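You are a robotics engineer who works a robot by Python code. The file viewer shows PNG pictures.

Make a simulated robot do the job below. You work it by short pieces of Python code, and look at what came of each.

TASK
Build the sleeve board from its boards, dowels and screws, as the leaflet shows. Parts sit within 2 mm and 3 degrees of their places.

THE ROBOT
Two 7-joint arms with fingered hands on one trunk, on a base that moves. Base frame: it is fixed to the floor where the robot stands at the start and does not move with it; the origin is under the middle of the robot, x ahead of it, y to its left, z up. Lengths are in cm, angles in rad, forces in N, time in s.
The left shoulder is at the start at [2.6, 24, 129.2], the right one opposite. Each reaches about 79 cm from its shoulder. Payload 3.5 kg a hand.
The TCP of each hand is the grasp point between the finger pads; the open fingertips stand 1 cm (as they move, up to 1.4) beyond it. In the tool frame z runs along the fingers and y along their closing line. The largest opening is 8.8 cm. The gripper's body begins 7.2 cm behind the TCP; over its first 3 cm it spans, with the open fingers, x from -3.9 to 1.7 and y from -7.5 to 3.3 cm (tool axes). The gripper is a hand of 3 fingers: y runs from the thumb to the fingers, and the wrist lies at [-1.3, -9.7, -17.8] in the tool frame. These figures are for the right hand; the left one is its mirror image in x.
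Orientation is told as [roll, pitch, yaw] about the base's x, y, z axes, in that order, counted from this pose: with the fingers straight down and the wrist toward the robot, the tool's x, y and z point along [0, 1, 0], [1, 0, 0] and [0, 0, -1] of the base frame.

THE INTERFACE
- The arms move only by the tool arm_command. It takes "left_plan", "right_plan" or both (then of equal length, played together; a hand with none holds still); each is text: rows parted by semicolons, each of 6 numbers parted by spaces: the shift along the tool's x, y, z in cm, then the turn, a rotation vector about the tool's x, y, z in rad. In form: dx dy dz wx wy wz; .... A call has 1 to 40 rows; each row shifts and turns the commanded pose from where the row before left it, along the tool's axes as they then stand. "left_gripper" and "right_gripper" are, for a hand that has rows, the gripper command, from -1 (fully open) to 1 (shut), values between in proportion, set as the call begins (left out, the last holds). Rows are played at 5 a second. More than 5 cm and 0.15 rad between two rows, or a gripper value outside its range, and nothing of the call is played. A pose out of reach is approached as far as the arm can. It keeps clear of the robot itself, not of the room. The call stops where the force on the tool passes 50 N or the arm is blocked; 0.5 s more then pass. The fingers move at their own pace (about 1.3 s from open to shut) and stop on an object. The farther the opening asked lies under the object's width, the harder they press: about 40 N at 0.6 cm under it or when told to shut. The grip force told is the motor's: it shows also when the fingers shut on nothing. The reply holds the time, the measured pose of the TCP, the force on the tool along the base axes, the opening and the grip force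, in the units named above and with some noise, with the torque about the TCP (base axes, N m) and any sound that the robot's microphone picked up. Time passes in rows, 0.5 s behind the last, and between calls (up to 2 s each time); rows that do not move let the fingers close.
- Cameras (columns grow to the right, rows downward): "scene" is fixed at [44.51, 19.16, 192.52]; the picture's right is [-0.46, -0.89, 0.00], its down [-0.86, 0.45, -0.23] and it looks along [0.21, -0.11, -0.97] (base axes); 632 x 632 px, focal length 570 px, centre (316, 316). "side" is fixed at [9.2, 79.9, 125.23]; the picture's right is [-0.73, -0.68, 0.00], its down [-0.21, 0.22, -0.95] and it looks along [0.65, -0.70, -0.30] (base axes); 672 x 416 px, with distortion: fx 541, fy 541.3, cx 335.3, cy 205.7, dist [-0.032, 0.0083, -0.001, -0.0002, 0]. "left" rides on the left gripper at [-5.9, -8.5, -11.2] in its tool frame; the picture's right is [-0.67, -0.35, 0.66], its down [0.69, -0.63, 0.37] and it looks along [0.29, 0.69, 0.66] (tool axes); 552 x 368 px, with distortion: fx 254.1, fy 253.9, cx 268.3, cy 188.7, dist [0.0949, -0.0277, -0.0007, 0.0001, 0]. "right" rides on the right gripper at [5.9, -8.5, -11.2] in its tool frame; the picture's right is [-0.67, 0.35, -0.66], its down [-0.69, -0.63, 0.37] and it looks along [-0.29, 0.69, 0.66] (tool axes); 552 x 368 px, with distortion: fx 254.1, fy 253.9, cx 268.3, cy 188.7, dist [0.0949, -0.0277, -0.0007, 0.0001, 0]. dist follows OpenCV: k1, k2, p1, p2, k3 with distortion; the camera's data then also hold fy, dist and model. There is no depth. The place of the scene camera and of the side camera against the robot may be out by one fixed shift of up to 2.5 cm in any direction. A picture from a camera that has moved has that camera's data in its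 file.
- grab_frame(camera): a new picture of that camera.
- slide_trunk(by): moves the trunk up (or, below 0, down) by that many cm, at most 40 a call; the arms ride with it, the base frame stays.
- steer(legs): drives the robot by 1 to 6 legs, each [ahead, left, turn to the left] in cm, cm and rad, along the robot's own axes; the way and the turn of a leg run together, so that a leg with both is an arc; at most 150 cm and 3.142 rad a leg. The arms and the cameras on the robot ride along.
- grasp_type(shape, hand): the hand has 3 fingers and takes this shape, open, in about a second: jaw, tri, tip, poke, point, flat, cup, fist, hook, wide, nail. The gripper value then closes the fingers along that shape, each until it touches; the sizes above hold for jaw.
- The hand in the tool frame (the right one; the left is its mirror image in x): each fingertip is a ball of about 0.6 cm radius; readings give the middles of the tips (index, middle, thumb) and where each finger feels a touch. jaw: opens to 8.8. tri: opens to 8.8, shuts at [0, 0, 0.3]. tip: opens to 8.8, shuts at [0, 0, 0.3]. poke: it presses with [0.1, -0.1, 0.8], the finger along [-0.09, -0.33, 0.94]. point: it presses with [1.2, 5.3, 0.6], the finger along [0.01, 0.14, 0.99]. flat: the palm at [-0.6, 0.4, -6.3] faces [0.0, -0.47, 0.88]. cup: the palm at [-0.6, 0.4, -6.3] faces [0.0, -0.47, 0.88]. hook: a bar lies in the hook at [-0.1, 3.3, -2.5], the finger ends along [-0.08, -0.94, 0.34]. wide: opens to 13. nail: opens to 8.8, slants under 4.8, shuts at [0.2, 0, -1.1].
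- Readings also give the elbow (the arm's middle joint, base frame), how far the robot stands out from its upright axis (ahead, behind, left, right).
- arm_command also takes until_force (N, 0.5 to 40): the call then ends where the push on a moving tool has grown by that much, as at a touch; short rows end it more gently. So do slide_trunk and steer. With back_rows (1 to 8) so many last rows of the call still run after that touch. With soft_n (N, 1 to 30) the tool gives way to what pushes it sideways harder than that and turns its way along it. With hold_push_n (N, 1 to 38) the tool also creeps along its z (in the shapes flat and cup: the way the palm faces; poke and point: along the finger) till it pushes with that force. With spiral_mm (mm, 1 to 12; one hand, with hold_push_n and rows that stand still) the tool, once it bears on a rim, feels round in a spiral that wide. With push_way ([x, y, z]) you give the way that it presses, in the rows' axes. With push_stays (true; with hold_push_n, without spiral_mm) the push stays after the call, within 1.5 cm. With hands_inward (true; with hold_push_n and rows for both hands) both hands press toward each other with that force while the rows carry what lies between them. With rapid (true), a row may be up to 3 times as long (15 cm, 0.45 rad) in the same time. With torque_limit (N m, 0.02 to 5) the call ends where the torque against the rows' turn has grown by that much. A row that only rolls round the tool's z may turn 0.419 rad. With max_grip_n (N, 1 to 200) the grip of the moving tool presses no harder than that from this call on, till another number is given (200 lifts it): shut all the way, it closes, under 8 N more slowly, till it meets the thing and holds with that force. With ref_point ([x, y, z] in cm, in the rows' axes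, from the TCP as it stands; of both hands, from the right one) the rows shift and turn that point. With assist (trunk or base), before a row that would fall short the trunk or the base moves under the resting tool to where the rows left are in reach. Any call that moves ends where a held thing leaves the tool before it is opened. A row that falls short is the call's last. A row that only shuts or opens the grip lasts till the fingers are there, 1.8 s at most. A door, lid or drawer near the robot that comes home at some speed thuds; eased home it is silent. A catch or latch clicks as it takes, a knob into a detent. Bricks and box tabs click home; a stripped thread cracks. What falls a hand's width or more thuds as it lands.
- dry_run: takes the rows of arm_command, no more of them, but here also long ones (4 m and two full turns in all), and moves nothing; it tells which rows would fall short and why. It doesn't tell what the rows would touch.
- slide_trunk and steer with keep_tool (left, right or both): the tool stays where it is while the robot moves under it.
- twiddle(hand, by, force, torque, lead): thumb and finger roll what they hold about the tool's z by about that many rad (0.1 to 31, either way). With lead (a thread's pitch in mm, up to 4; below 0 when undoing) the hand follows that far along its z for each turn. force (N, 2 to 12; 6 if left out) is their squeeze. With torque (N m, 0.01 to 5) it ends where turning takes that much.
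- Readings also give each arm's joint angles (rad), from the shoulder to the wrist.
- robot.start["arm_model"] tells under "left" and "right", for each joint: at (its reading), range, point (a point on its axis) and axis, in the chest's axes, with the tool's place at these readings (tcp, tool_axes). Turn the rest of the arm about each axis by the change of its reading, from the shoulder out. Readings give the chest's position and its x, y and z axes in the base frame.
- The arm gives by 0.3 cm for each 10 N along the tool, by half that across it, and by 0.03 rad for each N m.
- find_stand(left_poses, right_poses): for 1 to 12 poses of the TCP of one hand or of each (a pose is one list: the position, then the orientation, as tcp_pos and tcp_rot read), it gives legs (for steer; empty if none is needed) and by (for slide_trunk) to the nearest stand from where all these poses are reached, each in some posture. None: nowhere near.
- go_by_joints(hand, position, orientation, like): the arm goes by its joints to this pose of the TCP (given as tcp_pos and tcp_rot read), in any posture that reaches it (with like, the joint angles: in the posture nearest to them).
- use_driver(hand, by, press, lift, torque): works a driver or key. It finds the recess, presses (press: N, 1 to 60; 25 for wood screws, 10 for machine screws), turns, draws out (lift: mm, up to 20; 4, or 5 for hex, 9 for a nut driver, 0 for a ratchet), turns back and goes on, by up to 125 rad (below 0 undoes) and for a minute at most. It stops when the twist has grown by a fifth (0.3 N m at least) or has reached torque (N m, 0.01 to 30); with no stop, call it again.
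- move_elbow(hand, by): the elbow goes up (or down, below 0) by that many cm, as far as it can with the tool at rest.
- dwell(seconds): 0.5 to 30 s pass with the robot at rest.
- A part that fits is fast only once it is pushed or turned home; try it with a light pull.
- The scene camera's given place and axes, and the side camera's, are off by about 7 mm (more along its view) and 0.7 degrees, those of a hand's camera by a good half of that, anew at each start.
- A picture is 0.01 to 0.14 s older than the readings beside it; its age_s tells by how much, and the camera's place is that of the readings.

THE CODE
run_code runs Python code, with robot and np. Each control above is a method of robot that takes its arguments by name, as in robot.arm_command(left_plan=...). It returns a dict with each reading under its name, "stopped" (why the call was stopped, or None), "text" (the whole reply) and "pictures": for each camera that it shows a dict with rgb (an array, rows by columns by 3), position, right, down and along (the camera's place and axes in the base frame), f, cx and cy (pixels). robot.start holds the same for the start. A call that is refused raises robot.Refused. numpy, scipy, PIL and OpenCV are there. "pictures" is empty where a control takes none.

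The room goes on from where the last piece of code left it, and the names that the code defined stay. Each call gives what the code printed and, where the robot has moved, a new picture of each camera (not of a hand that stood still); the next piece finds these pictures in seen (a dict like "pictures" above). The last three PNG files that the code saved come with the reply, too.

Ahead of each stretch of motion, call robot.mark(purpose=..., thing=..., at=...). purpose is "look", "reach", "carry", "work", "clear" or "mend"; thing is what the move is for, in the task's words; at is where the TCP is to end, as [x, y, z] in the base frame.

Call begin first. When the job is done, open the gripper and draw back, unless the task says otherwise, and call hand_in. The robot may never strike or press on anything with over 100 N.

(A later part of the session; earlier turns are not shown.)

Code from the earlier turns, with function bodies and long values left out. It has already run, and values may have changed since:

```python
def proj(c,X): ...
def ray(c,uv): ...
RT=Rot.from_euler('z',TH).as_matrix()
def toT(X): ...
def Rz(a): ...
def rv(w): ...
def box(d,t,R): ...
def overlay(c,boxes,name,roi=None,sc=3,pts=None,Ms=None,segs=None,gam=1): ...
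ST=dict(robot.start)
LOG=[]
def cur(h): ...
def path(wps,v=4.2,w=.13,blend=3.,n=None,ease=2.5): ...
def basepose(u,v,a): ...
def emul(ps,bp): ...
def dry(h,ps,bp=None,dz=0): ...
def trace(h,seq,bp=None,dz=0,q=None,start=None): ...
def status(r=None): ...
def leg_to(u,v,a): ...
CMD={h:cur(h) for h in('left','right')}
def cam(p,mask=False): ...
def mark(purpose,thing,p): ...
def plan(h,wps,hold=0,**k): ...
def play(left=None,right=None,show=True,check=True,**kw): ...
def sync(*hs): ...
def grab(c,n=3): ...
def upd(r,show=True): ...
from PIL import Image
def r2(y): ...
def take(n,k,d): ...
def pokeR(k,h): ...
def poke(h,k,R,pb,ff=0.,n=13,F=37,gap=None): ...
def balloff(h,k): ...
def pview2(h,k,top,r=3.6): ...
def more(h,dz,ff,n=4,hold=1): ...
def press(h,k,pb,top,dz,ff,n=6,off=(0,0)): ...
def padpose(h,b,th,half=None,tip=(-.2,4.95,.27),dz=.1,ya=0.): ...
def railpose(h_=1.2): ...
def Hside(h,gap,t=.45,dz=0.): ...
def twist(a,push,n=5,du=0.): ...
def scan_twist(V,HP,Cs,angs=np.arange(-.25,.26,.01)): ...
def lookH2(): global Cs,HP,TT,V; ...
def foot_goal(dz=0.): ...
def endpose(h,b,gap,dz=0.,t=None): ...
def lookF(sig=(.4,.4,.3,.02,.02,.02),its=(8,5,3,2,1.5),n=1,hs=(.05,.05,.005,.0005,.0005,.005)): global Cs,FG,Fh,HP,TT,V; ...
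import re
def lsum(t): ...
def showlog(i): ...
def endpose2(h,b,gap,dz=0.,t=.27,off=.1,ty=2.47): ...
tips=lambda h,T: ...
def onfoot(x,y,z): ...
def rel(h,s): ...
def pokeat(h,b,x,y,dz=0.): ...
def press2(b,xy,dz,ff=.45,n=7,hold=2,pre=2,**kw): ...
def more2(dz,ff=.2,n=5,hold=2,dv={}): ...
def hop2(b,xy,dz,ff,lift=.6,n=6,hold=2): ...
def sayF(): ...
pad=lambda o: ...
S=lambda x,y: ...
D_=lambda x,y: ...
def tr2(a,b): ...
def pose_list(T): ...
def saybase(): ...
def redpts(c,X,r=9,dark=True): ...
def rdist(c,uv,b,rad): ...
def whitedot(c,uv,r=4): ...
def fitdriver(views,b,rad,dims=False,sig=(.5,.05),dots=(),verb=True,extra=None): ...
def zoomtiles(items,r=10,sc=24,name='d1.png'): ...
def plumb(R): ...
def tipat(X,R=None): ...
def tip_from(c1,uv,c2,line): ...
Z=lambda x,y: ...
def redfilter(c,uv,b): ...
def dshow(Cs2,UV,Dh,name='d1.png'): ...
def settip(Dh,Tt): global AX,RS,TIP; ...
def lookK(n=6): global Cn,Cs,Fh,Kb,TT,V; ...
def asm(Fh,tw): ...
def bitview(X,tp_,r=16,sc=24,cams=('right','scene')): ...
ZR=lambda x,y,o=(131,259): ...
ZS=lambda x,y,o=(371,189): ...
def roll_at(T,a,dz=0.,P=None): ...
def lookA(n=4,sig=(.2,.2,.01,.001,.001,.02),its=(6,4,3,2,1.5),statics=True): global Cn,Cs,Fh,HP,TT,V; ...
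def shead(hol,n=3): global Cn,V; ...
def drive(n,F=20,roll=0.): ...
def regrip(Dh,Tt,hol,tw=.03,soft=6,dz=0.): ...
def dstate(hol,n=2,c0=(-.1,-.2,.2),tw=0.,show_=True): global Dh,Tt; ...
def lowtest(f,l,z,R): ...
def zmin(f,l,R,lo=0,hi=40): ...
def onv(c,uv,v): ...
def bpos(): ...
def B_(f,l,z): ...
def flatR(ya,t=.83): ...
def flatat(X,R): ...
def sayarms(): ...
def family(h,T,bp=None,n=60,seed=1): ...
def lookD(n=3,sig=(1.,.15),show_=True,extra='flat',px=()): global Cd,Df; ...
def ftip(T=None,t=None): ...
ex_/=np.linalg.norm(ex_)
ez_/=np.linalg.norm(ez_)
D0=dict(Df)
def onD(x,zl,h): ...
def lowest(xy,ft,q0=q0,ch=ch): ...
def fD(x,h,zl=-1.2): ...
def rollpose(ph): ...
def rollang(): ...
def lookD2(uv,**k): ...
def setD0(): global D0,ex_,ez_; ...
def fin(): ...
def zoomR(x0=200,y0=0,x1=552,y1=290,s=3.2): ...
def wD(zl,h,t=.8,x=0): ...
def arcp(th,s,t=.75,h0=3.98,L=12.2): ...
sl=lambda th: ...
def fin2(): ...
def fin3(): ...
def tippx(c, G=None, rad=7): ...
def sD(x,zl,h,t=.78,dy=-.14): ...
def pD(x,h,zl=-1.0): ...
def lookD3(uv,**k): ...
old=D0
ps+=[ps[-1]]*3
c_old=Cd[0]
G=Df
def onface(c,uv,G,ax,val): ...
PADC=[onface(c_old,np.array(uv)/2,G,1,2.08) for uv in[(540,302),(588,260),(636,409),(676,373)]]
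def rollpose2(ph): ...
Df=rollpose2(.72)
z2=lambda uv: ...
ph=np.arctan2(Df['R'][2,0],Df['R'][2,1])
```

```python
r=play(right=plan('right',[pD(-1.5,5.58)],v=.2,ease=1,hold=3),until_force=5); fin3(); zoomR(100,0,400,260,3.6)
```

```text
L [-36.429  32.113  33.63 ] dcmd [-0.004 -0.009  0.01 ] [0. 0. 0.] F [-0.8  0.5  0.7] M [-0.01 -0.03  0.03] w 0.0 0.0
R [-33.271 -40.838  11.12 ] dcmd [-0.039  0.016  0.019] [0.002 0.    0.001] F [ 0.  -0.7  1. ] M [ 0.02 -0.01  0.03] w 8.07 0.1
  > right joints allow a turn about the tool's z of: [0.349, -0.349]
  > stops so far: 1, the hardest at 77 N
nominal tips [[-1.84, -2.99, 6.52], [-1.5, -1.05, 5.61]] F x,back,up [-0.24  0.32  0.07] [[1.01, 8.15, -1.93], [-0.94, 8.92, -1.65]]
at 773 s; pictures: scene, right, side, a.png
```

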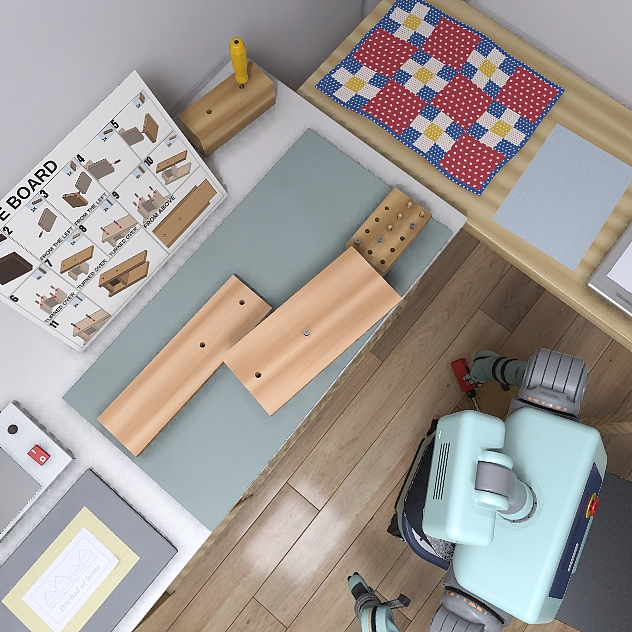

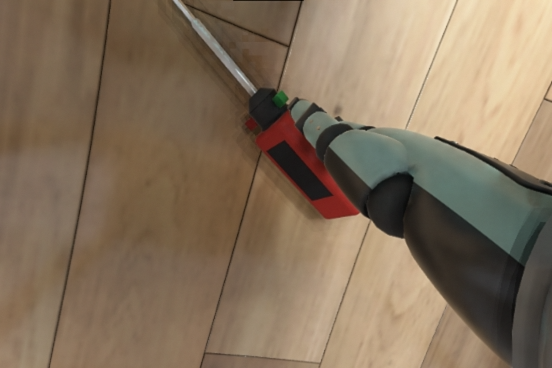

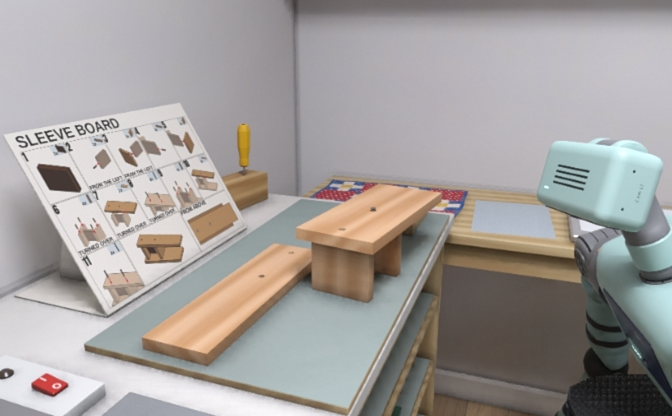

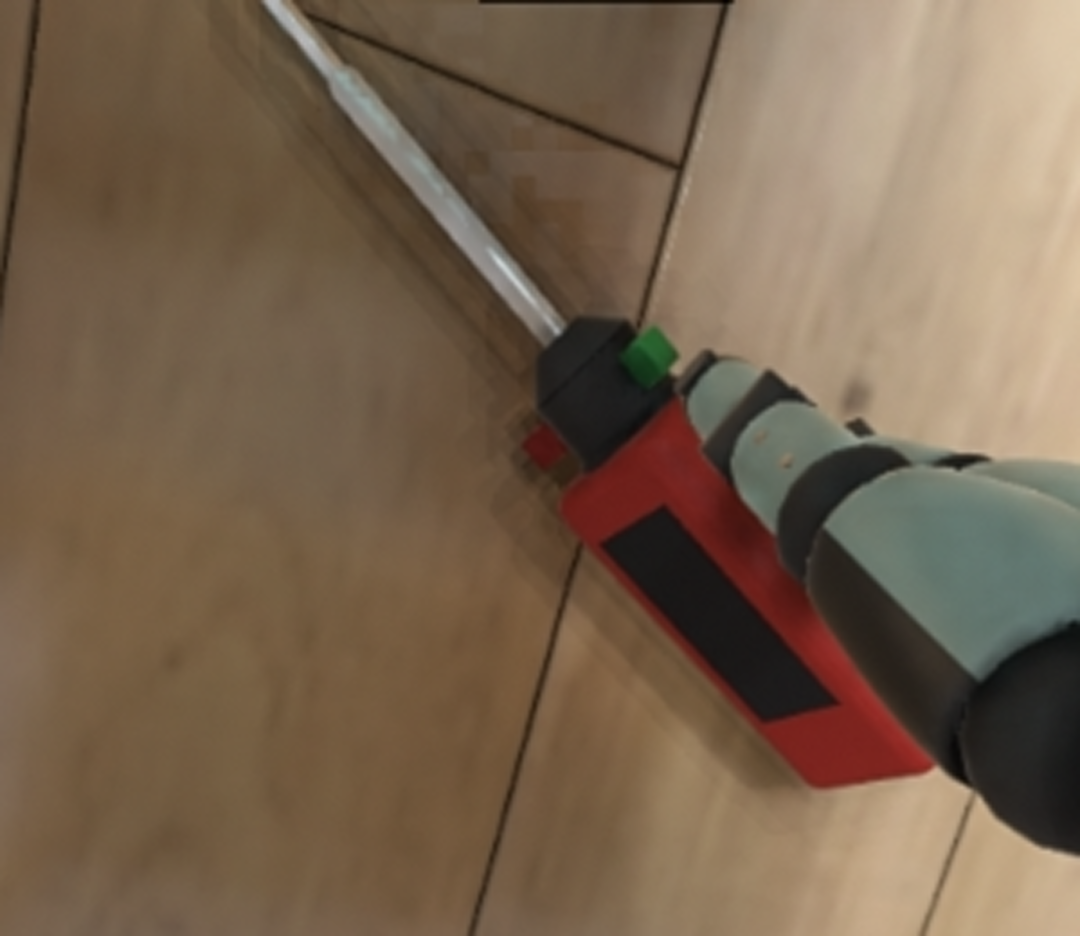

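```python
Df=rollpose2(.9); Df['t']=Df['t']-ex_*.3
lookD(px=[(PADC[i],z2(uv)) for i,uv in enumerate([(602,543),(665,505),(766,722),(839,703)])],extra=lambda g:np.r_[g['R'][2,2]/.01,(g['t'][2]-.66-1.47*(abs(g['R'][2,0])+abs(g['R'][2,1])))/.1],sig=(.4,.1),show_=False)
ph=np.arctan2(Df['R'][2,0],Df['R'][2,1]); print('roll',np.degrees(ph),'centre x',(Df['t']-D0['t'])@np.c_[ex_,ez_])
G1=dict(Df); loc=lambda X:np.round([(X-D0['t'])@ex_,(X-D0['t'])@ez_,X[2]],2)
P_=lambda G,l:G['t']+G['R']@np.array(l,float)
A_=P_(G1,(-1.47,-1.47,4.82))-[0,0,.58]; B__=P_(G1,(-3.0,-.4,-5.9)); print(loc(A_),loc(B__))
axr=(A_-B__); axr[2]=0; axr/=np.linalg.norm(axr)
def ph2(a): Rr=rv(axr*a); return box(G1['d'],B__+Rr@(G1['t']-B__),Rr@G1['R'])
for a in np.radians([0,5,10,15,20,25,30,35,39]):
    G=ph2(a); n=np.cross([0,0,1],axr)
    print(round(np.degrees(a)),'com off %.2f'%((P_(G,(0,0,-.5))-B__)@n),'green edge',loc(P_(G,(1.95,-.4,-6.3))),'axis',loc(P_(G,(0,0,-6.3))),'nose corner',loc(P_(G,(1.47,-1.47,-4.82))),'tip',loc(P_(G,(0,0,-16.55))))
```

```text
centre [-28.407 -36.679   2.727] axis [ 0.856 -0.517  0.004] up [0.801 0.598] tip [-42.578 -28.13    2.653] back [-23.783 -39.469   2.751]
middle finger on driver [ 2.965  0.826 -1.01 ] index [ 3.409  1.52  -2.958]
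roll 53.250824466085334 centre x [-2.624 -0.015]
[-2.3   4.81  0.11] [-4.13 -5.9   0.06]
0 com off 0.58 green edge [-1.17 -6.33  4.02] axis [-2.65 -6.31  2.7 ] nose corner [-0.59 -4.85  3.  ] tip [ -2.7  -16.56   2.65]
5 com off 0.34 green edge [-1.52 -6.27  4.27] axis [-2.89 -6.28  2.82] nose corner [-0.86 -4.8   3.28] tip [ -2.94 -16.52   2.92]
10 com off 0.10 green edge [-1.89 -6.2   4.48] axis [-3.13 -6.23  2.92] nose corner [-1.14 -4.75  3.53] tip [ -3.2  -16.48   3.17]
15 com off -0.13 green edge [-2.28 -6.14  4.66] axis [-3.38 -6.19  3.  ] nose corner [-1.45 -4.7   3.76] tip [ -3.47 -16.43   3.39]
20 com off -0.37 green edge [-2.68 -6.07  4.81] axis [-3.64 -6.15  3.06] nose corner [-1.78 -4.64  3.96] tip [ -3.77 -16.38   3.59]
25 com off -0.61 green edge [-3.1  -6.    4.91] axis [-3.9  -6.1   3.09] nose corner [-2.12 -4.59  4.13] tip [ -4.08 -16.33   3.76]
30 com off -0.84 green edge [-3.52 -5.93  4.99] axis [-4.16 -6.06  3.11] nose corner [-2.48 -4.52  4.26] tip [ -4.41 -16.27   3.9 ]
35 com off -1.06 green edge [-3.94 -5.86  5.02] axis [-4.42 -6.01  3.09] nose corner [-2.85 -4.46  4.37] tip [ -4.74 -16.22   4.02]
39 com off -1.23 green edge [-4.28 -5.8   5.02] axis [-4.63 -5.98  3.07] nose corner [-3.15 -4.41  4.43] tip [ -5.02 -16.17   4.09]
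at 773 s; pictures: none, as the robot has not moved
```

```python
ps=plan('right',[pD(-.6,5.9,-2.5),pD(.2,5.2,-6.35),pD(.1,3.95,-6.35)],v=.9,blend=.6,ease=1.5)
ps+=path([ps[-1],pD(-.55,3.95,-6.33),pD(-1.25,4.3,-6.25),pD(-1.7,4.5,-6.18)],v=.16,blend=.1,ease=1); ps+=[ps[-1]]*4
r=play(right=ps,until_force=5); fin3(); zoomR(100,0,460,300,3.1)
```

```text
L [-36.429  32.113  33.62 ] dcmd [-0.004 -0.009  0.   ] [0. 0. 0.] F [-0.5  0.  -0.8] M [0.01 0.01 0.03] w 0.0 0.1
R [-37.741 -38.394   9.98 ] dcmd [ 0.017 -0.067 -0.041] [0.002 0.    0.001] F [ 0.6  0.4 -0.3] M [-0.01 -0.04  0.  ] w 8.07 0.0
  > right joints allow a turn about the tool's z of: [0.175, -0.349]
  > stops so far: 1, the hardest at 77 N
nominal tips [[-2.09, -8.08, 5.38], [-1.74, -6.14, 4.47]] F x,back,up [ 0.2  -0.11 -0.02] [[1.01, 8.15, -1.93], [-0.94, 8.92, -1.65]]
at 779 s; pictures: scene, right, side, a.png
```

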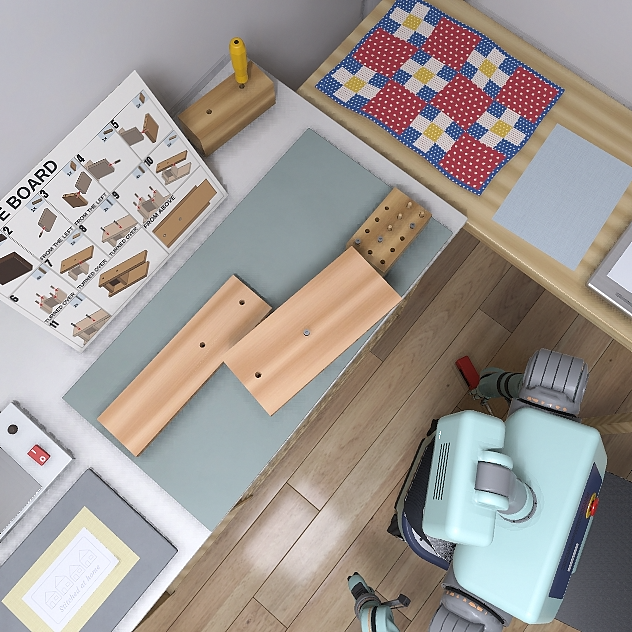

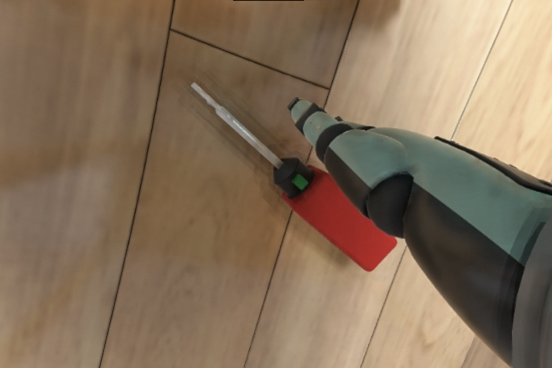

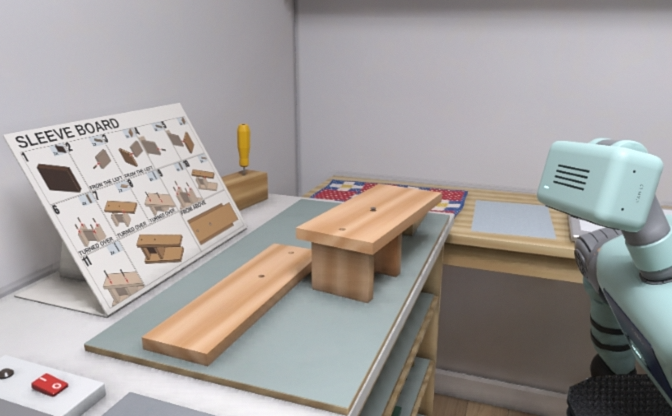

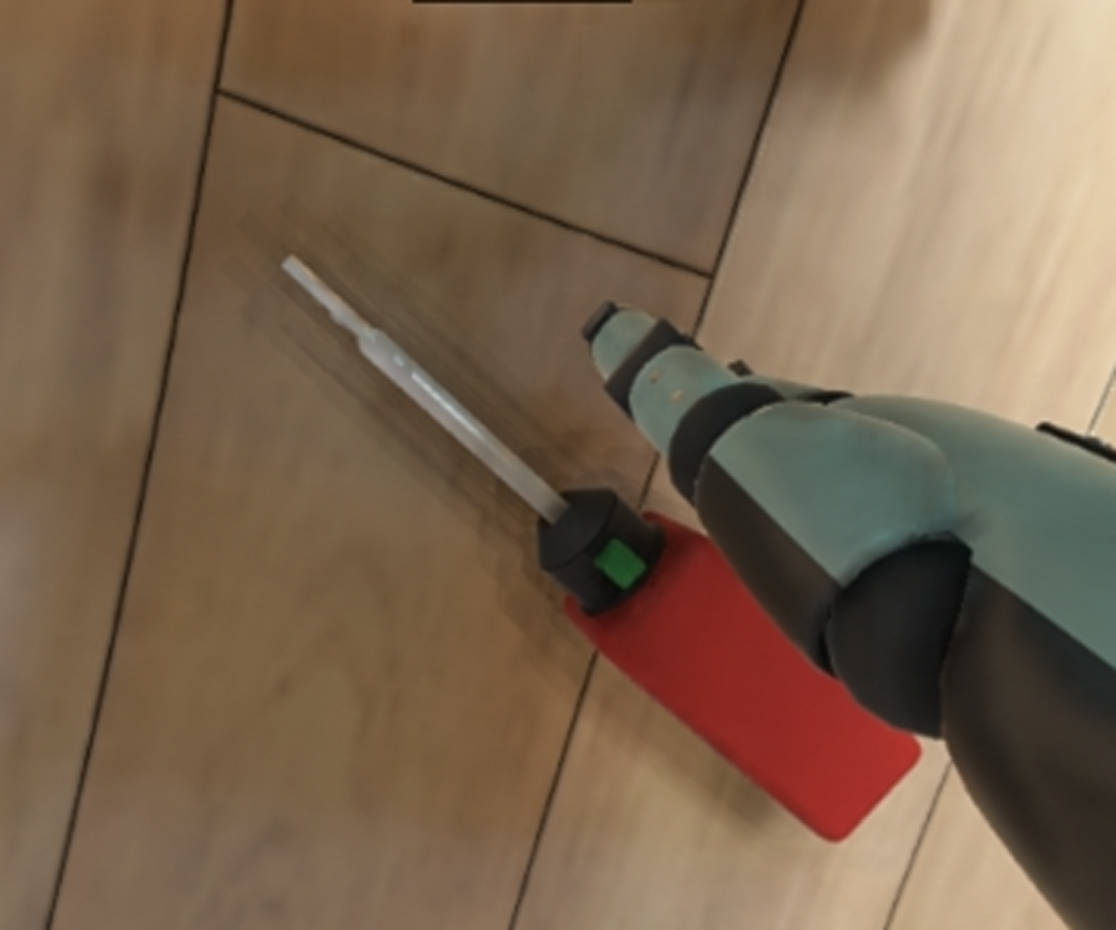

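```python
Df=ph2(np.radians(37))
z3=lambda uv:np.array([100+uv[0]/3.1,uv[1]/3.1])
lookD(px=[((0,0,-16.55),z3((286,261))),((1.95,0,-6.3),z3((626,569)))],extra=lambda g:np.r_[g['R'][2,1]/.006,((g['t']+g['R']@[-1.47,0,4.82])[2]-.66)/.12],sig=(.6,.1))
print('bar foot z',P_(Df,(-3,0,-5.9))[2],'pitch',np.degrees(np.arcsin(-Df['R'][2,2])))
```

```text
centre [-29.359 -38.503   2.476] axis [ 0.891 -0.441 -0.106] up [ 0.994 -0.001] tip [-44.112 -31.209   4.228] back [-24.546 -40.883   1.904]
middle finger on driver [ 1.331 -3.461 -6.147] index [ 1.881 -3.335 -8.185]
bar foot z 0.11713144543479137 pitch 6.077462006591629
at 779 s; pictures: d1.png
```

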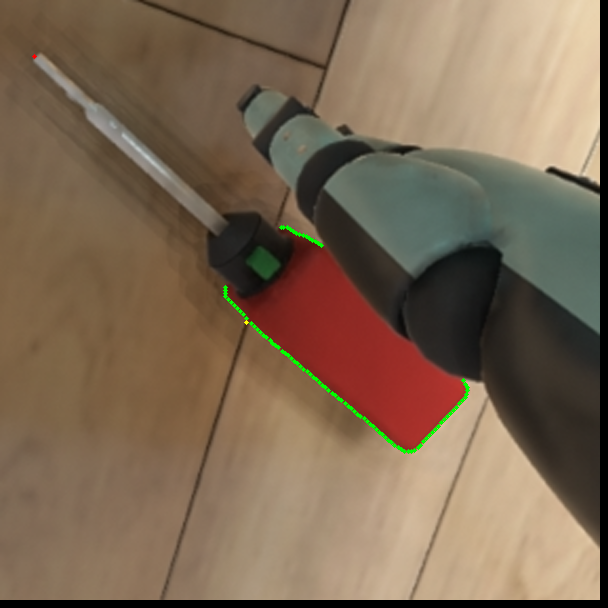

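```python
n=0
for l in LOG:
    t=l['text'] if isinstance(l,dict) else l
    for h in('left','right'):
        m=re.search(h+r'_shape: (\w+)',t); tc=re.search(h+r'_touch: (.*)',t)
        if m and tc and m.group(1) in('tri','jaw','wide'):
            f=re.search(h+r'_fingertips: (.*)',t).group(1); w=re.search(h+r'_grip_width: (.*)',t).group(1); g=re.search(h+r'_gripper_force: (.*)',t).group(1)
            if m.group(1)=='tri' or n%6==0: print(re.search(r'clock: (.*)',t).group(1),h[0],m.group(1),w,g,f)
            n+=1
```

```text
16.7 l jaw 8.64 0.0 [[-0.39, 4.89, 0.14], [0.95, 5.04, 0.42], [0.01, -5.01, 0.09]]
31.6 l jaw 6.54 18.6 [[-0.45, 3.57, 0.46], [0.87, 3.42, 0.43], [0.06, -4.24, 0.29]]
38.2 l jaw 6.53 17.7 [[-0.53, 3.4, 0.4], [0.95, 3.55, 0.43], [-0.02, -4.2, 0.27]]
49.2 l jaw 6.53 17.8 [[-0.53, 3.4, 0.4], [0.95, 3.55, 0.43], [-0.02, -4.2, 0.27]]
63.3 l jaw 6.52 18.0 [[-0.53, 3.4, 0.4], [0.95, 3.48, 0.37], [-0.07, -4.23, 0.32]]
76.6 l jaw 6.26 27.9 [[-0.51, 3.37, 0.34], [0.99, 3.5, 0.32], [0.01, -4.24, 0.11]]
88.4 l jaw 6.18 27.8 [[-0.34, 3.36, 0.28], [0.93, 3.45, 0.31], [0.11, -4.22, 0.19]]
95.2 r wide 9.69 9.8 [[0.44, 5.21, 0.08], [-0.9, 5.07, 0.37], [0.05, -5.8, -0.26]]
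100.4 r wide 9.35 15.9 [[0.43, 5.01, 0.09], [-0.93, 5.01, 0.38], [-0.01, -5.85, -0.17]]
106.2 r wide 9.21 21.6 [[0.47, 5.1, 0.08], [-0.94, 5.1, 0.33], [0.23, -5.59, -0.14]]
117.3 l jaw 6.25 27.4 [[-0.34, 3.36, 0.28], [0.93, 3.45, 0.31], [-0.1, -4.2, 0.22]]
127.9 l jaw 6.28 27.9 [[-0.56, 3.39, 0.44], [0.84, 3.49, 0.27], [-0.02, -4.14, 0.16]]
266.1 l wide 9.15 21.8 [[-0.53, 5.24, 0.18], [0.95, 5.21, 0.34], [0.1, -5.51, -0.15]]
337.1 l jaw 1.16 23.6 [[-0.62, 1.17, 0.37], [0.94, 1.13, 0.22], [-0.14, -1.31, 0.21]]
346.1 l jaw 1.15 23.8 [[-0.37, 1.22, 0.4], [0.9, 1.13, 0.26], [-0.06, -1.36, 0.17]]
372.6 r tri 0.0 5.4 [[0.65, 0.26, 0.35], [-0.8, 0.64, 0.3], [0.0, -0.59, 0.25]]
376.0 r tri 0.0 4.6 [[0.65, 0.26, 0.35], [-0.8, 0.64, 0.3], [0.0, -0.48, 0.21]]
377.3 r tri 0.0 5.5 [[0.8, 0.23, 0.31], [-0.8, 0.64, 0.3], [0.01, -0.56, 0.15]]
393.6 r tri 0.0 5.0 [[0.75, 0.54, 0.28], [-0.71, 0.59, 0.33], [0.0, -0.52, 0.17]]
395.0 r tri 0.0 5.1 [[0.75, 0.54, 0.28], [-0.71, 0.59, 0.33], [0.0, -0.52, 0.17]]
413.1 r tri 0.0 4.9 [[0.73, 0.19, 0.27], [-0.77, 0.51, 0.4], [0.03, -0.67, 0.29]]
414.1 r tri 0.0 5.0 [[0.73, 0.19, 0.27], [-0.77, 0.51, 0.4], [0.03, -0.67, 0.29]]
418.7 r tri 1.59 0.1 [[0.67, 1.4, 0.4], [-0.76, 1.45, 0.4], [0.03, -1.49, 0.26]]
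423.8 r tri 0.0 4.5 [[0.64, 0.22, 0.24], [-0.77, 0.64, 0.42], [0.15, -0.53, 0.28]]
425.0 r tri 0.0 5.1 [[0.64, 0.22, 0.24], [-0.77, 0.64, 0.42], [0.17, -0.53, 0.09]]
427.1 r tri 0.0 4.6 [[0.64, 0.22, 0.24], [-0.77, 0.64, 0.42], [0.17, -0.53, 0.09]]
427.6 r tri 0.0 4.9 [[0.64, 0.22, 0.24], [-0.77, 0.64, 0.42], [0.17, -0.53, 0.09]]
561.0 r jaw 2.53 40.0 [[0.42, 2.11, 0.27], [-0.94, 2.23, 0.39], [-0.2, -2.59, 0.34]]
631.8 r jaw 2.42 39.8 [[0.25, 2.0, 0.25], [-1.08, 1.91, 0.33], [0.58, -2.61, 0.27]]
647.8 r jaw 2.54 40.4 [[0.57, 1.96, 0.32], [-0.99, 2.27, 0.31], [-0.09, -2.69, 0.2]]
747.0 r wide 10.89 0.1 [[0.44, 6.99, -1.17], [-1.01, 7.41, -1.35], [1.07, -6.16, -0.63]]
at 779 s; pictures: none, as the robot has not moved
```

```python
setD0(); yD=np.arctan2(*(-ez_@RT)[1::-1]); TIP=P_(Df,(0,0,-16.55)); print(yD,toT(TIP))
hd=.2; b_=toT(TIP)[:2]-(Rz(hd)@[16,-28,0])[:2]; BR=(b_[0],b_[1],hd); bp=basepose(*BR); print(BR)
FW=np.array([-.22,7.1,-1.15])
def tD(b,h,t=.78,x=0): Rw=flatR(yD,t); X=TIP+ez_*b+ex_*x; X[2]=h; return X-Rw@FW,Rw
Tp=emul([tD(-1.2,7.5)],bp)[0]
p,R=CMD['right']; w1=(p+ex_*.8+[0,0,3.5],R)
ps=plan('right',[w1,Tp],v=1.8,w=.13,blend=1.5,ease=2)
print(dry('right',ps)[:100])
for h in (4.0,3.8,3.6,3.4,3.2):
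    tx=dry('right',[tD(-1.2,7.5),tD(-1.2,5.5),tD(-1.2,4.5),tD(-1.2,h),tD(-.3,h)],bp); m=re.search(r'short by ([\d.]+) cm and ([\d.]+)',tx); print(h,m.groups() if m else 'ok')
sayarms(); q=trace('right',[w1,Tp])
```

```text
2.682431611248172 [-44.112 -31.209   4.228]
(np.float64(-65.35564291368533), np.float64(-6.946309094285869), 0.2)
every row is in reach
right fingertips at the last pose, as now bent (base frame): [[35.0, -31.4, 7.
4.0 ok
3.8 ok
3.6 ok
3.4 ok
3.2 ('0.4', '0.0')
left [-0.2   0.86 -0.3   2.05  0.56 -0.81  0.44] elbow [-62.  40.  71.]
right [ 0.19  0.19 -0.05  0.61  0.18 -0.47 -0.57] elbow [-39. -31.  58.]
chest [-41.962  -2.241  88.31 ] pitch 0.541 [0.0, 45.4] [36.9, 26.2, 54.1, 37.8]
[ 0.02  0.17 -0.02  0.99  0.21 -0.71 -0.52] 0.00 0.000 elbow [-44. -33.  59.] wrist [-33. -33.  33.]
[ 0.21  0.38 -0.74  0.91 -0.15 -0.51 -1.23] 0.00 0.000 elbow [-37. -35.  58.] wrist [-33. -27.  31.]
at 779 s; pictures: scene, side
```

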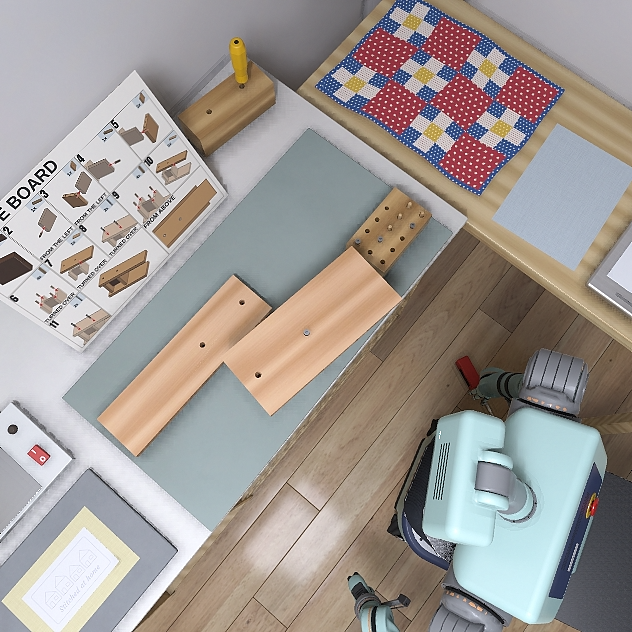

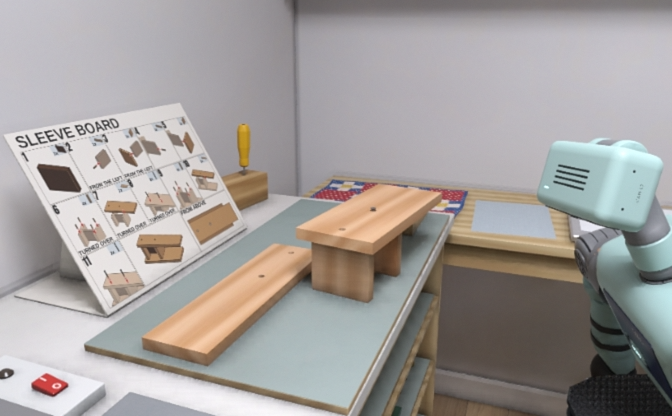

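```python
mark('mend','get under the bit of the electric driver',tD(-1.2,7.5)[0])
r=play(right=ps,show=False); print(r['stopped'])
r=robot.grasp_type(shape='wide',hand='right'); upd(r,False)
r=robot.steer(legs=[leg_to(*BR)]); upd(r,False); sync(); status(r); saybase(); sayarms(); print(ST['right_fingertips'])
c=cam(grab('right',4)); print(tippx(c))
o=overlay(c,[Df],None,roi=(100,50,450,368),sc=3,pts=np.r_[tips('right',cur('right'))[:2],[TIP]]); Image.fromarray(o).save('a.png')
```

```text
None
L [-45.71  29.3   33.6 ] dcmd [0. 0. 0.] [0. 0. 0.] F [ 0.8 -0.1 -0.1] M [-0.02 -0.02  0.02] w 0.0 0.1
R [-40.156 -33.673  11.62 ] dcmd [0. 0. 0.] [0. 0. 0.] F [0.7 0.  0.2] M [ 0.03  0.01 -0.01] w 12.94 0.1
  > stops so far: 1, the hardest at 77 N
base [-65.571  -7.318] 0.203 [0.0, 45.5]
left [-0.2   0.86 -0.3   2.05  0.56 -0.81  0.44] elbow [-71.  39.  71.]
right [ 0.22  0.4  -0.78  0.93 -0.14 -0.52 -1.18] elbow [-49. -38.  58.]
chest [-52.826  -4.739  88.25 ] pitch 0.541 [0.0, 45.5] [36.8, 25.6, 54.1, 41.1]
[[0.48, 7.08, -1.15], [-0.93, 7.16, -1.1], [-0.06, -7.16, -1.25]]
[291.341 167.866]
at 786 s; pictures: scene, right, left, side, a.png
```

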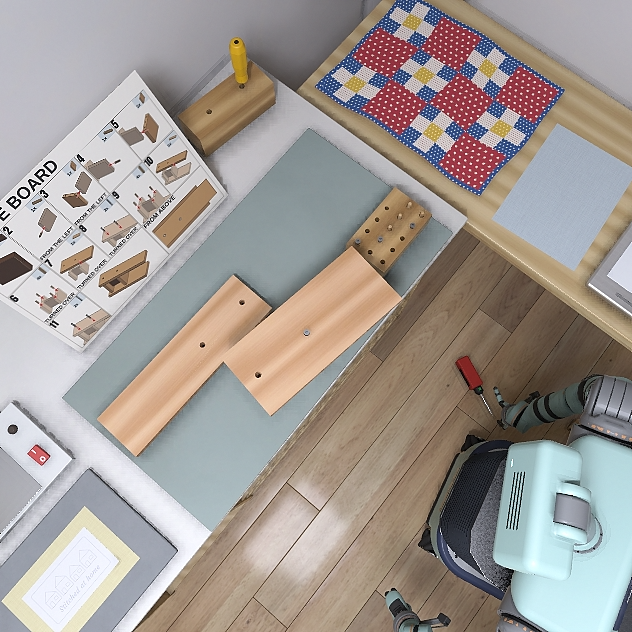

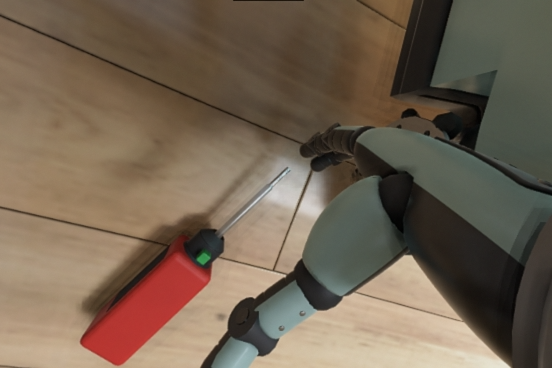

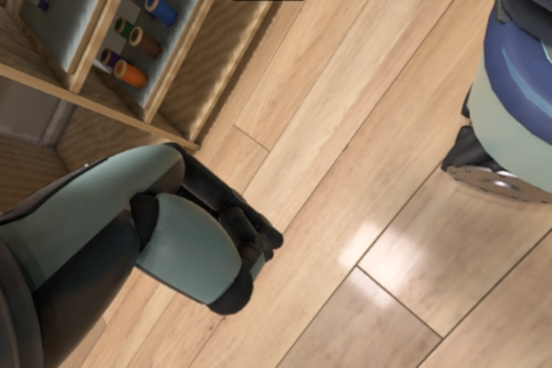

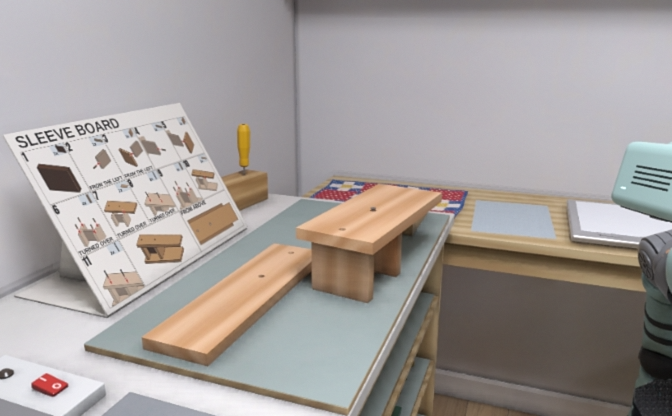

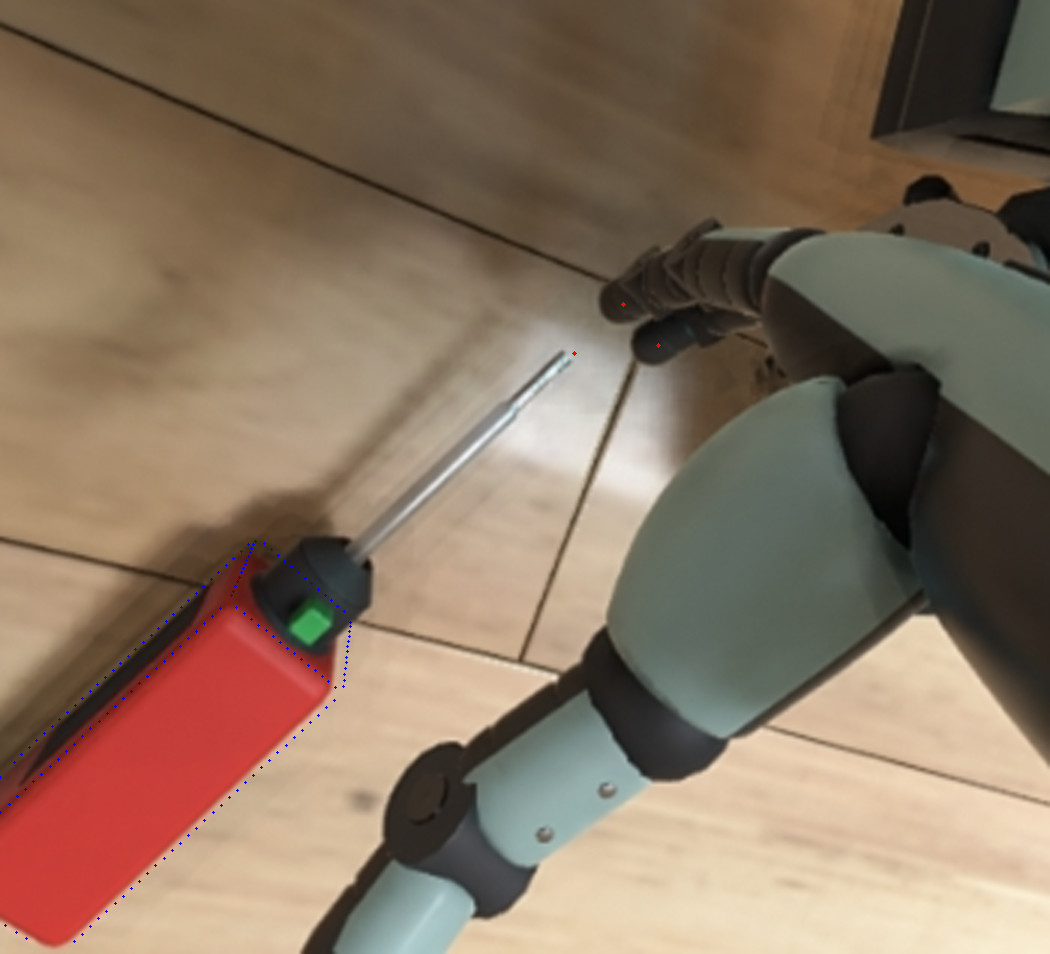

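```python
cprev=Cd[0]; uvprev=z3((286,261)); uvn=np.array([100+568/3,50+355/3])
lookD(px=[((0,0,-16.55),uvn),((1.95,0,-6.3),(100+310/3,50+627/3))],extra=lambda g:np.r_[g['R'][2,1]/.006,((g['t']+g['R']@[-1.47,0,4.82])[2]-.66)/.12,((g['t']+g['R']@[-3,0,-5.9])[2]-.08)/.12],sig=(.6,.1),show_=False)
def tri2(cs,uvs):
    A=np.zeros((3,3)); b=np.zeros(3)
    for c,uv in zip(cs,uvs): d=ray(c,uv)[0]; M=np.eye(3)-np.outer(d,d); A+=M; b+=M@c['t']
    X=np.linalg.solve(A,b); return X,[np.round(proj(c,X)[0]-uv,1) for c,uv in zip(cs,uvs)]
X,e=tri2([cprev,Cd[0]],[uvprev,uvn]); print(toT(X),e)
```

```text
centre [-29.219 -38.564   2.551] axis [ 0.894 -0.438 -0.094] up [0.996 0.002] tip [-44.012 -31.307   4.102] back [-24.392 -40.932   2.044]
middle finger on driver [  3.115  -0.5   -18.202] index [  3.21    0.91  -18.194]
[-44.086 -31.203   3.875] [array([0.9, 1. ]), array([ 0.8, -0.6])]
at 786 s; pictures: none, as the robot has not moved
```

```python
setD0(); yD=np.arctan2(*(-ez_@RT)[1::-1]); TIP=P_(Df,(0,0,-16.55)); TIP=TIP+ray(Cd[0],uvn)[0]*.07; print(toT(TIP))
r=play(right=plan('right',[tD(-1.4,4.6),tD(-1.2,3.55)],v=.8,w=.03,blend=.3,ease=2,hold=3))
def fin4():
    T=cur('right'); X=T[0]+T[1]@FW-TIP; F=np.array(ST.get('right_mean force',[0,0,0]),float)
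    print('groove x,b,z',np.round([X@ex_,X@ez_,X[2]+TIP[2]],2),'F x,back,up',np.round([F@ex_,F@ez_,F[2]],2),ST['right_fingertips'][:2]); print('q',np.round(ST['right_joint angles'],2),'elbow',np.round(toT(np.array(ST['right_elbow']))))
def tipzoom(pts=(),roi=(250,115,370,215),sc=9):
    global cz
    cz=cam(grab('right',4)); T=cur('right'); o=overlay(cz,[],None,roi=roi,sc=sc,pts=np.array([T[0]+T[1]@(FW+[d,0,0]) for d in(-.7,0,.7)]+list(pts))); Image.fromarray(o).save('a.png')
fin4(); tipzoom([TIP,TIP-ez_*1.2])
```

```text
[-44.012 -31.285   4.036]
L [-45.684  29.311  33.57 ] dcmd [ 0.026  0.011 -0.03 ] [-0.003  0.002  0.001] F [ 0.2  0.1 -0.4] M [-0.03 -0.01  0.03] w 0.0 0.0
R [-39.888 -33.58    7.73 ] dcmd [ 0.04  -0.047  0.004] [-0.001 -0.001 -0.002] F [0.8 0.2 0. ] M [-0.01 -0.01 -0.02] w 12.94 0.0
  > right joints allow a turn about the tool's z of: [0.0, 0.0]
  > stops so far: 1, the hardest at 77 N
groove x,b,z [-0.01 -1.14  3.55] F x,back,up [0.02 0.04 0.03] [[0.48, 7.08, -1.15], [-0.93, 7.16, -1.1]]
q [ 0.41  0.17 -0.61  0.31 -0.84 -0.17 -0.82] elbow [-45. -30.  56.]
at 788 s; pictures: scene, right, side, a.png
```

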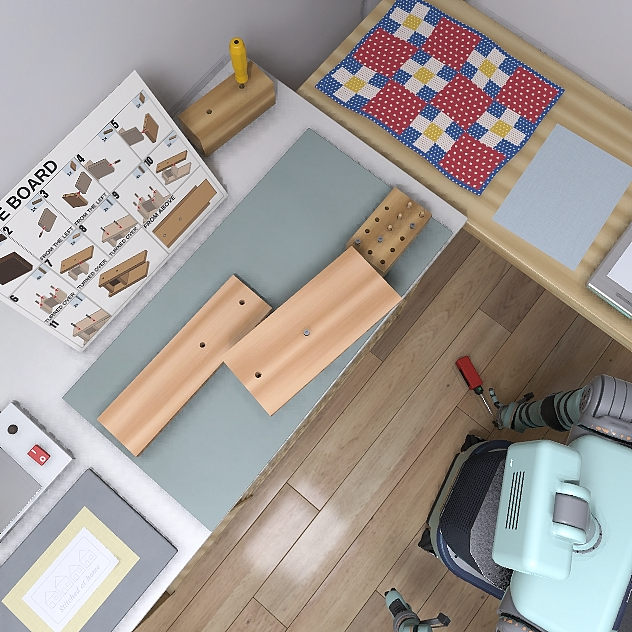

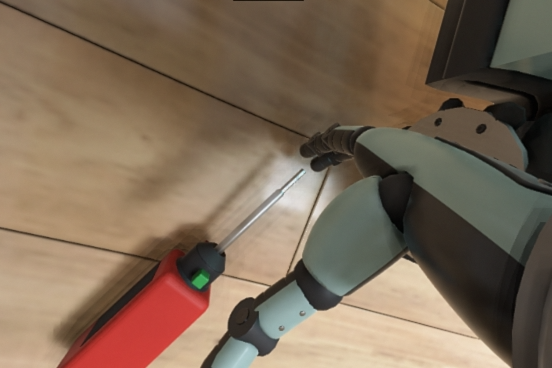

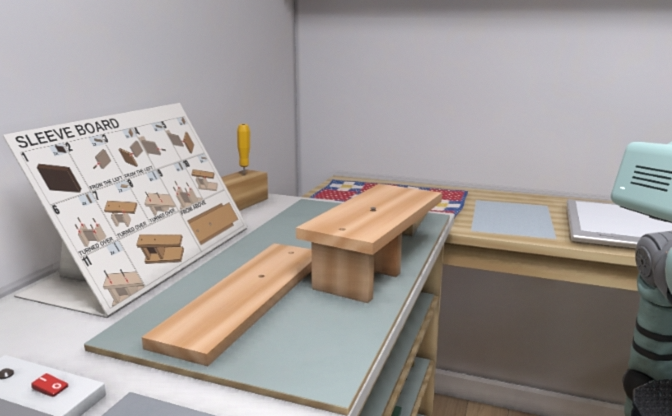

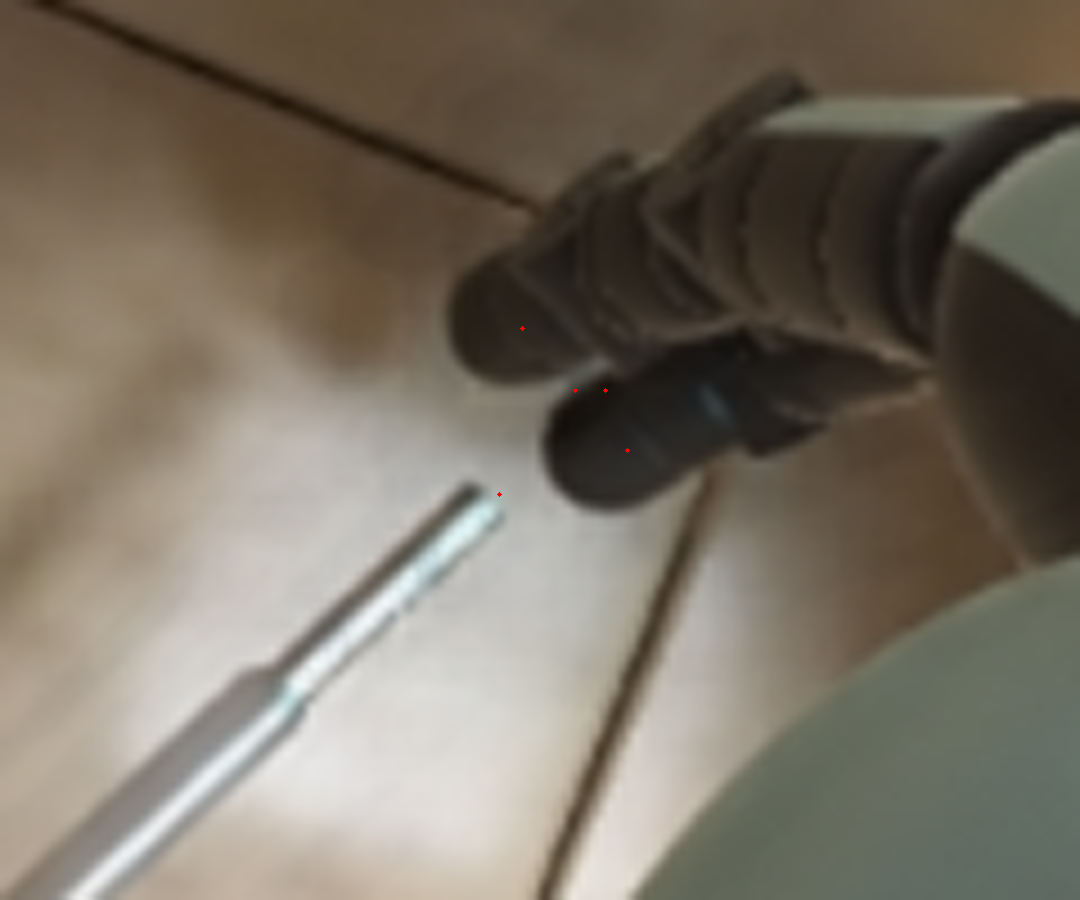

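```python
PV=P_(Df,(-1.47,0,4.82)); bP=(PV-TIP)@ez_; zP=.6; th0=np.arcsin(-Df['R'][2,2]); print(bP,th0)
def sc_(th,ov,t,off=1.1,s=0,x=0):
    a=21.37-ov; return tD(bP+s+.58*(th-th0)-a*np.cos(th)+off*np.sin(th),zP+a*np.sin(th)+off*np.cos(th),t,x)
mark('mend','lift the bit of the electric driver',sc_(.2,.6,.86)[0])
ps=plan('right',[tD(.25,3.55)],v=.25,ease=1)
ps+=path([ps[-1],sc_(.125,.5,.79,1.0),sc_(.16,.65,.83,1.05),sc_(.2,.8,.88)],v=.3,w=.03,blend=.1,ease=1); ps+=[ps[-1]]*4
r=play(right=ps,until_force=6); fin4(); tipzoom()
```

```text
21.147974264326127 0.09389644992727651
L [-45.675  29.307  33.58 ] dcmd [ 0.035  0.007 -0.02 ] [-0.003  0.002  0.001] F [-0.1 -0.1 -0.4] M [-0.02  0.01  0.01] w 0.0 0.0
R [-38.164 -34.509  10.49 ] dcmd [-0.051 -0.085 -0.014] [ 0.002  0.002 -0.004] F [-0.5 -0.1 -0.4] M [ 0.01 -0.01  0.03] w 12.94 0.0
  > right joints allow a turn about the tool's z of: [0.175, -0.349]
  > stops so far: 1, the hardest at 77 N
groove x,b,z [-0.08  1.25  5.77] F x,back,up [-0.19  0.2  -0.02] [[0.48, 7.08, -1.15], [-0.93, 7.16, -1.1]]
q [ 0.25  0.3  -0.65  0.74 -0.5  -0.42 -1.03] elbow [-49. -35.  57.]
at 792 s; pictures: scene, right, side, a.png
```

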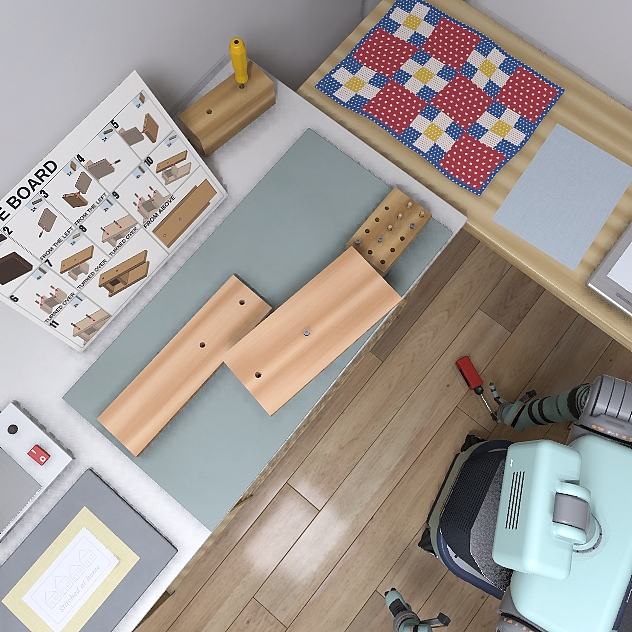

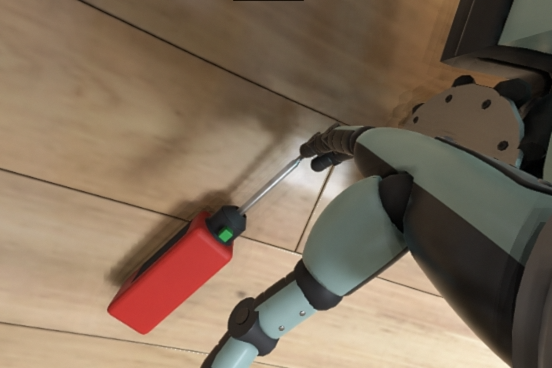

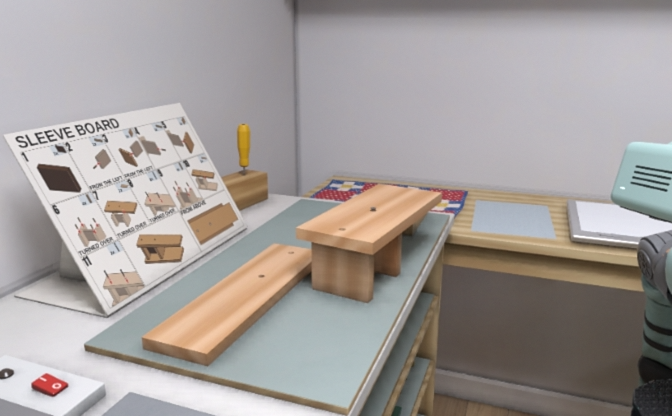

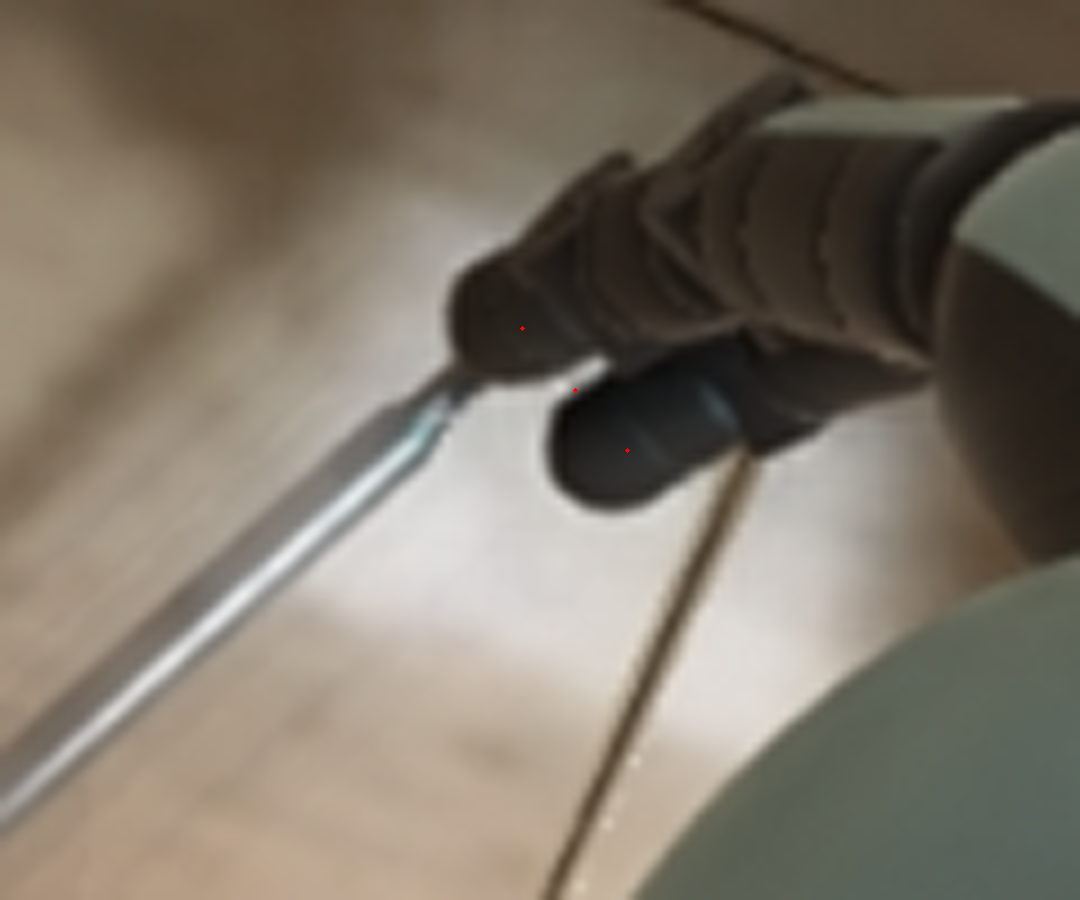

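```python
old=dict(Df)
lookD(px=[((1.95,0,-6.3),(224.5,237)),((0,0,-13.75),(250+412/9,115+437/9))],extra=lambda g:np.r_[g['R'][2,1]/.006,((g['t']+g['R']@[-1.47,0,4.82])[2]-.64)/.1,((g['t']+g['R']@[-3,0,-5.9])[2]-.06)/.1],sig=(.6,.1),show_=True)
print('moved',(Df['t']-old['t'])@np.c_[ex_,ez_])
T=cur('right'); Tb=box(np.ones(3),T[0],T[1])
for nm,x,L in(('middle',-.92,[(612,447),(660,425),(715,402),(770,385)]),('index',.48,[(510,320),(560,300),(610,275),(690,250),(790,235),(880,220)])):
    print(nm,np.round([onface(cz,(250+u/9,115+v/9),Tb,0,x)[1:] for u,v in L],2).tolist())
for nm in('scene','side'):
    c=cam(grab(nm,2)); uv=proj(c,T[0])[0]; print(nm,uv)
```

```text
centre [-29.549 -38.67    2.811] axis [ 0.896 -0.43  -0.113] up [0.994 0.   ] tip [-44.376 -31.56    4.686] back [-24.711 -40.99    2.199]
middle finger on driver [  1.163  -1.028 -15.209] index [  1.254   0.382 -15.225]
moved [-0.24  -0.249]
middle [[7.33, -0.93], [7.25, -1.45], [7.13, -2.03], [6.91, -2.61]]
index [[7.45, -0.9], [7.22, -1.51], [7.1, -2.05], [6.63, -2.94], [5.82, -3.98], [5.21, -4.79]]
scene [490.413 396.172]
side [579.933 525.156]
at 792 s; pictures: d1.png
```

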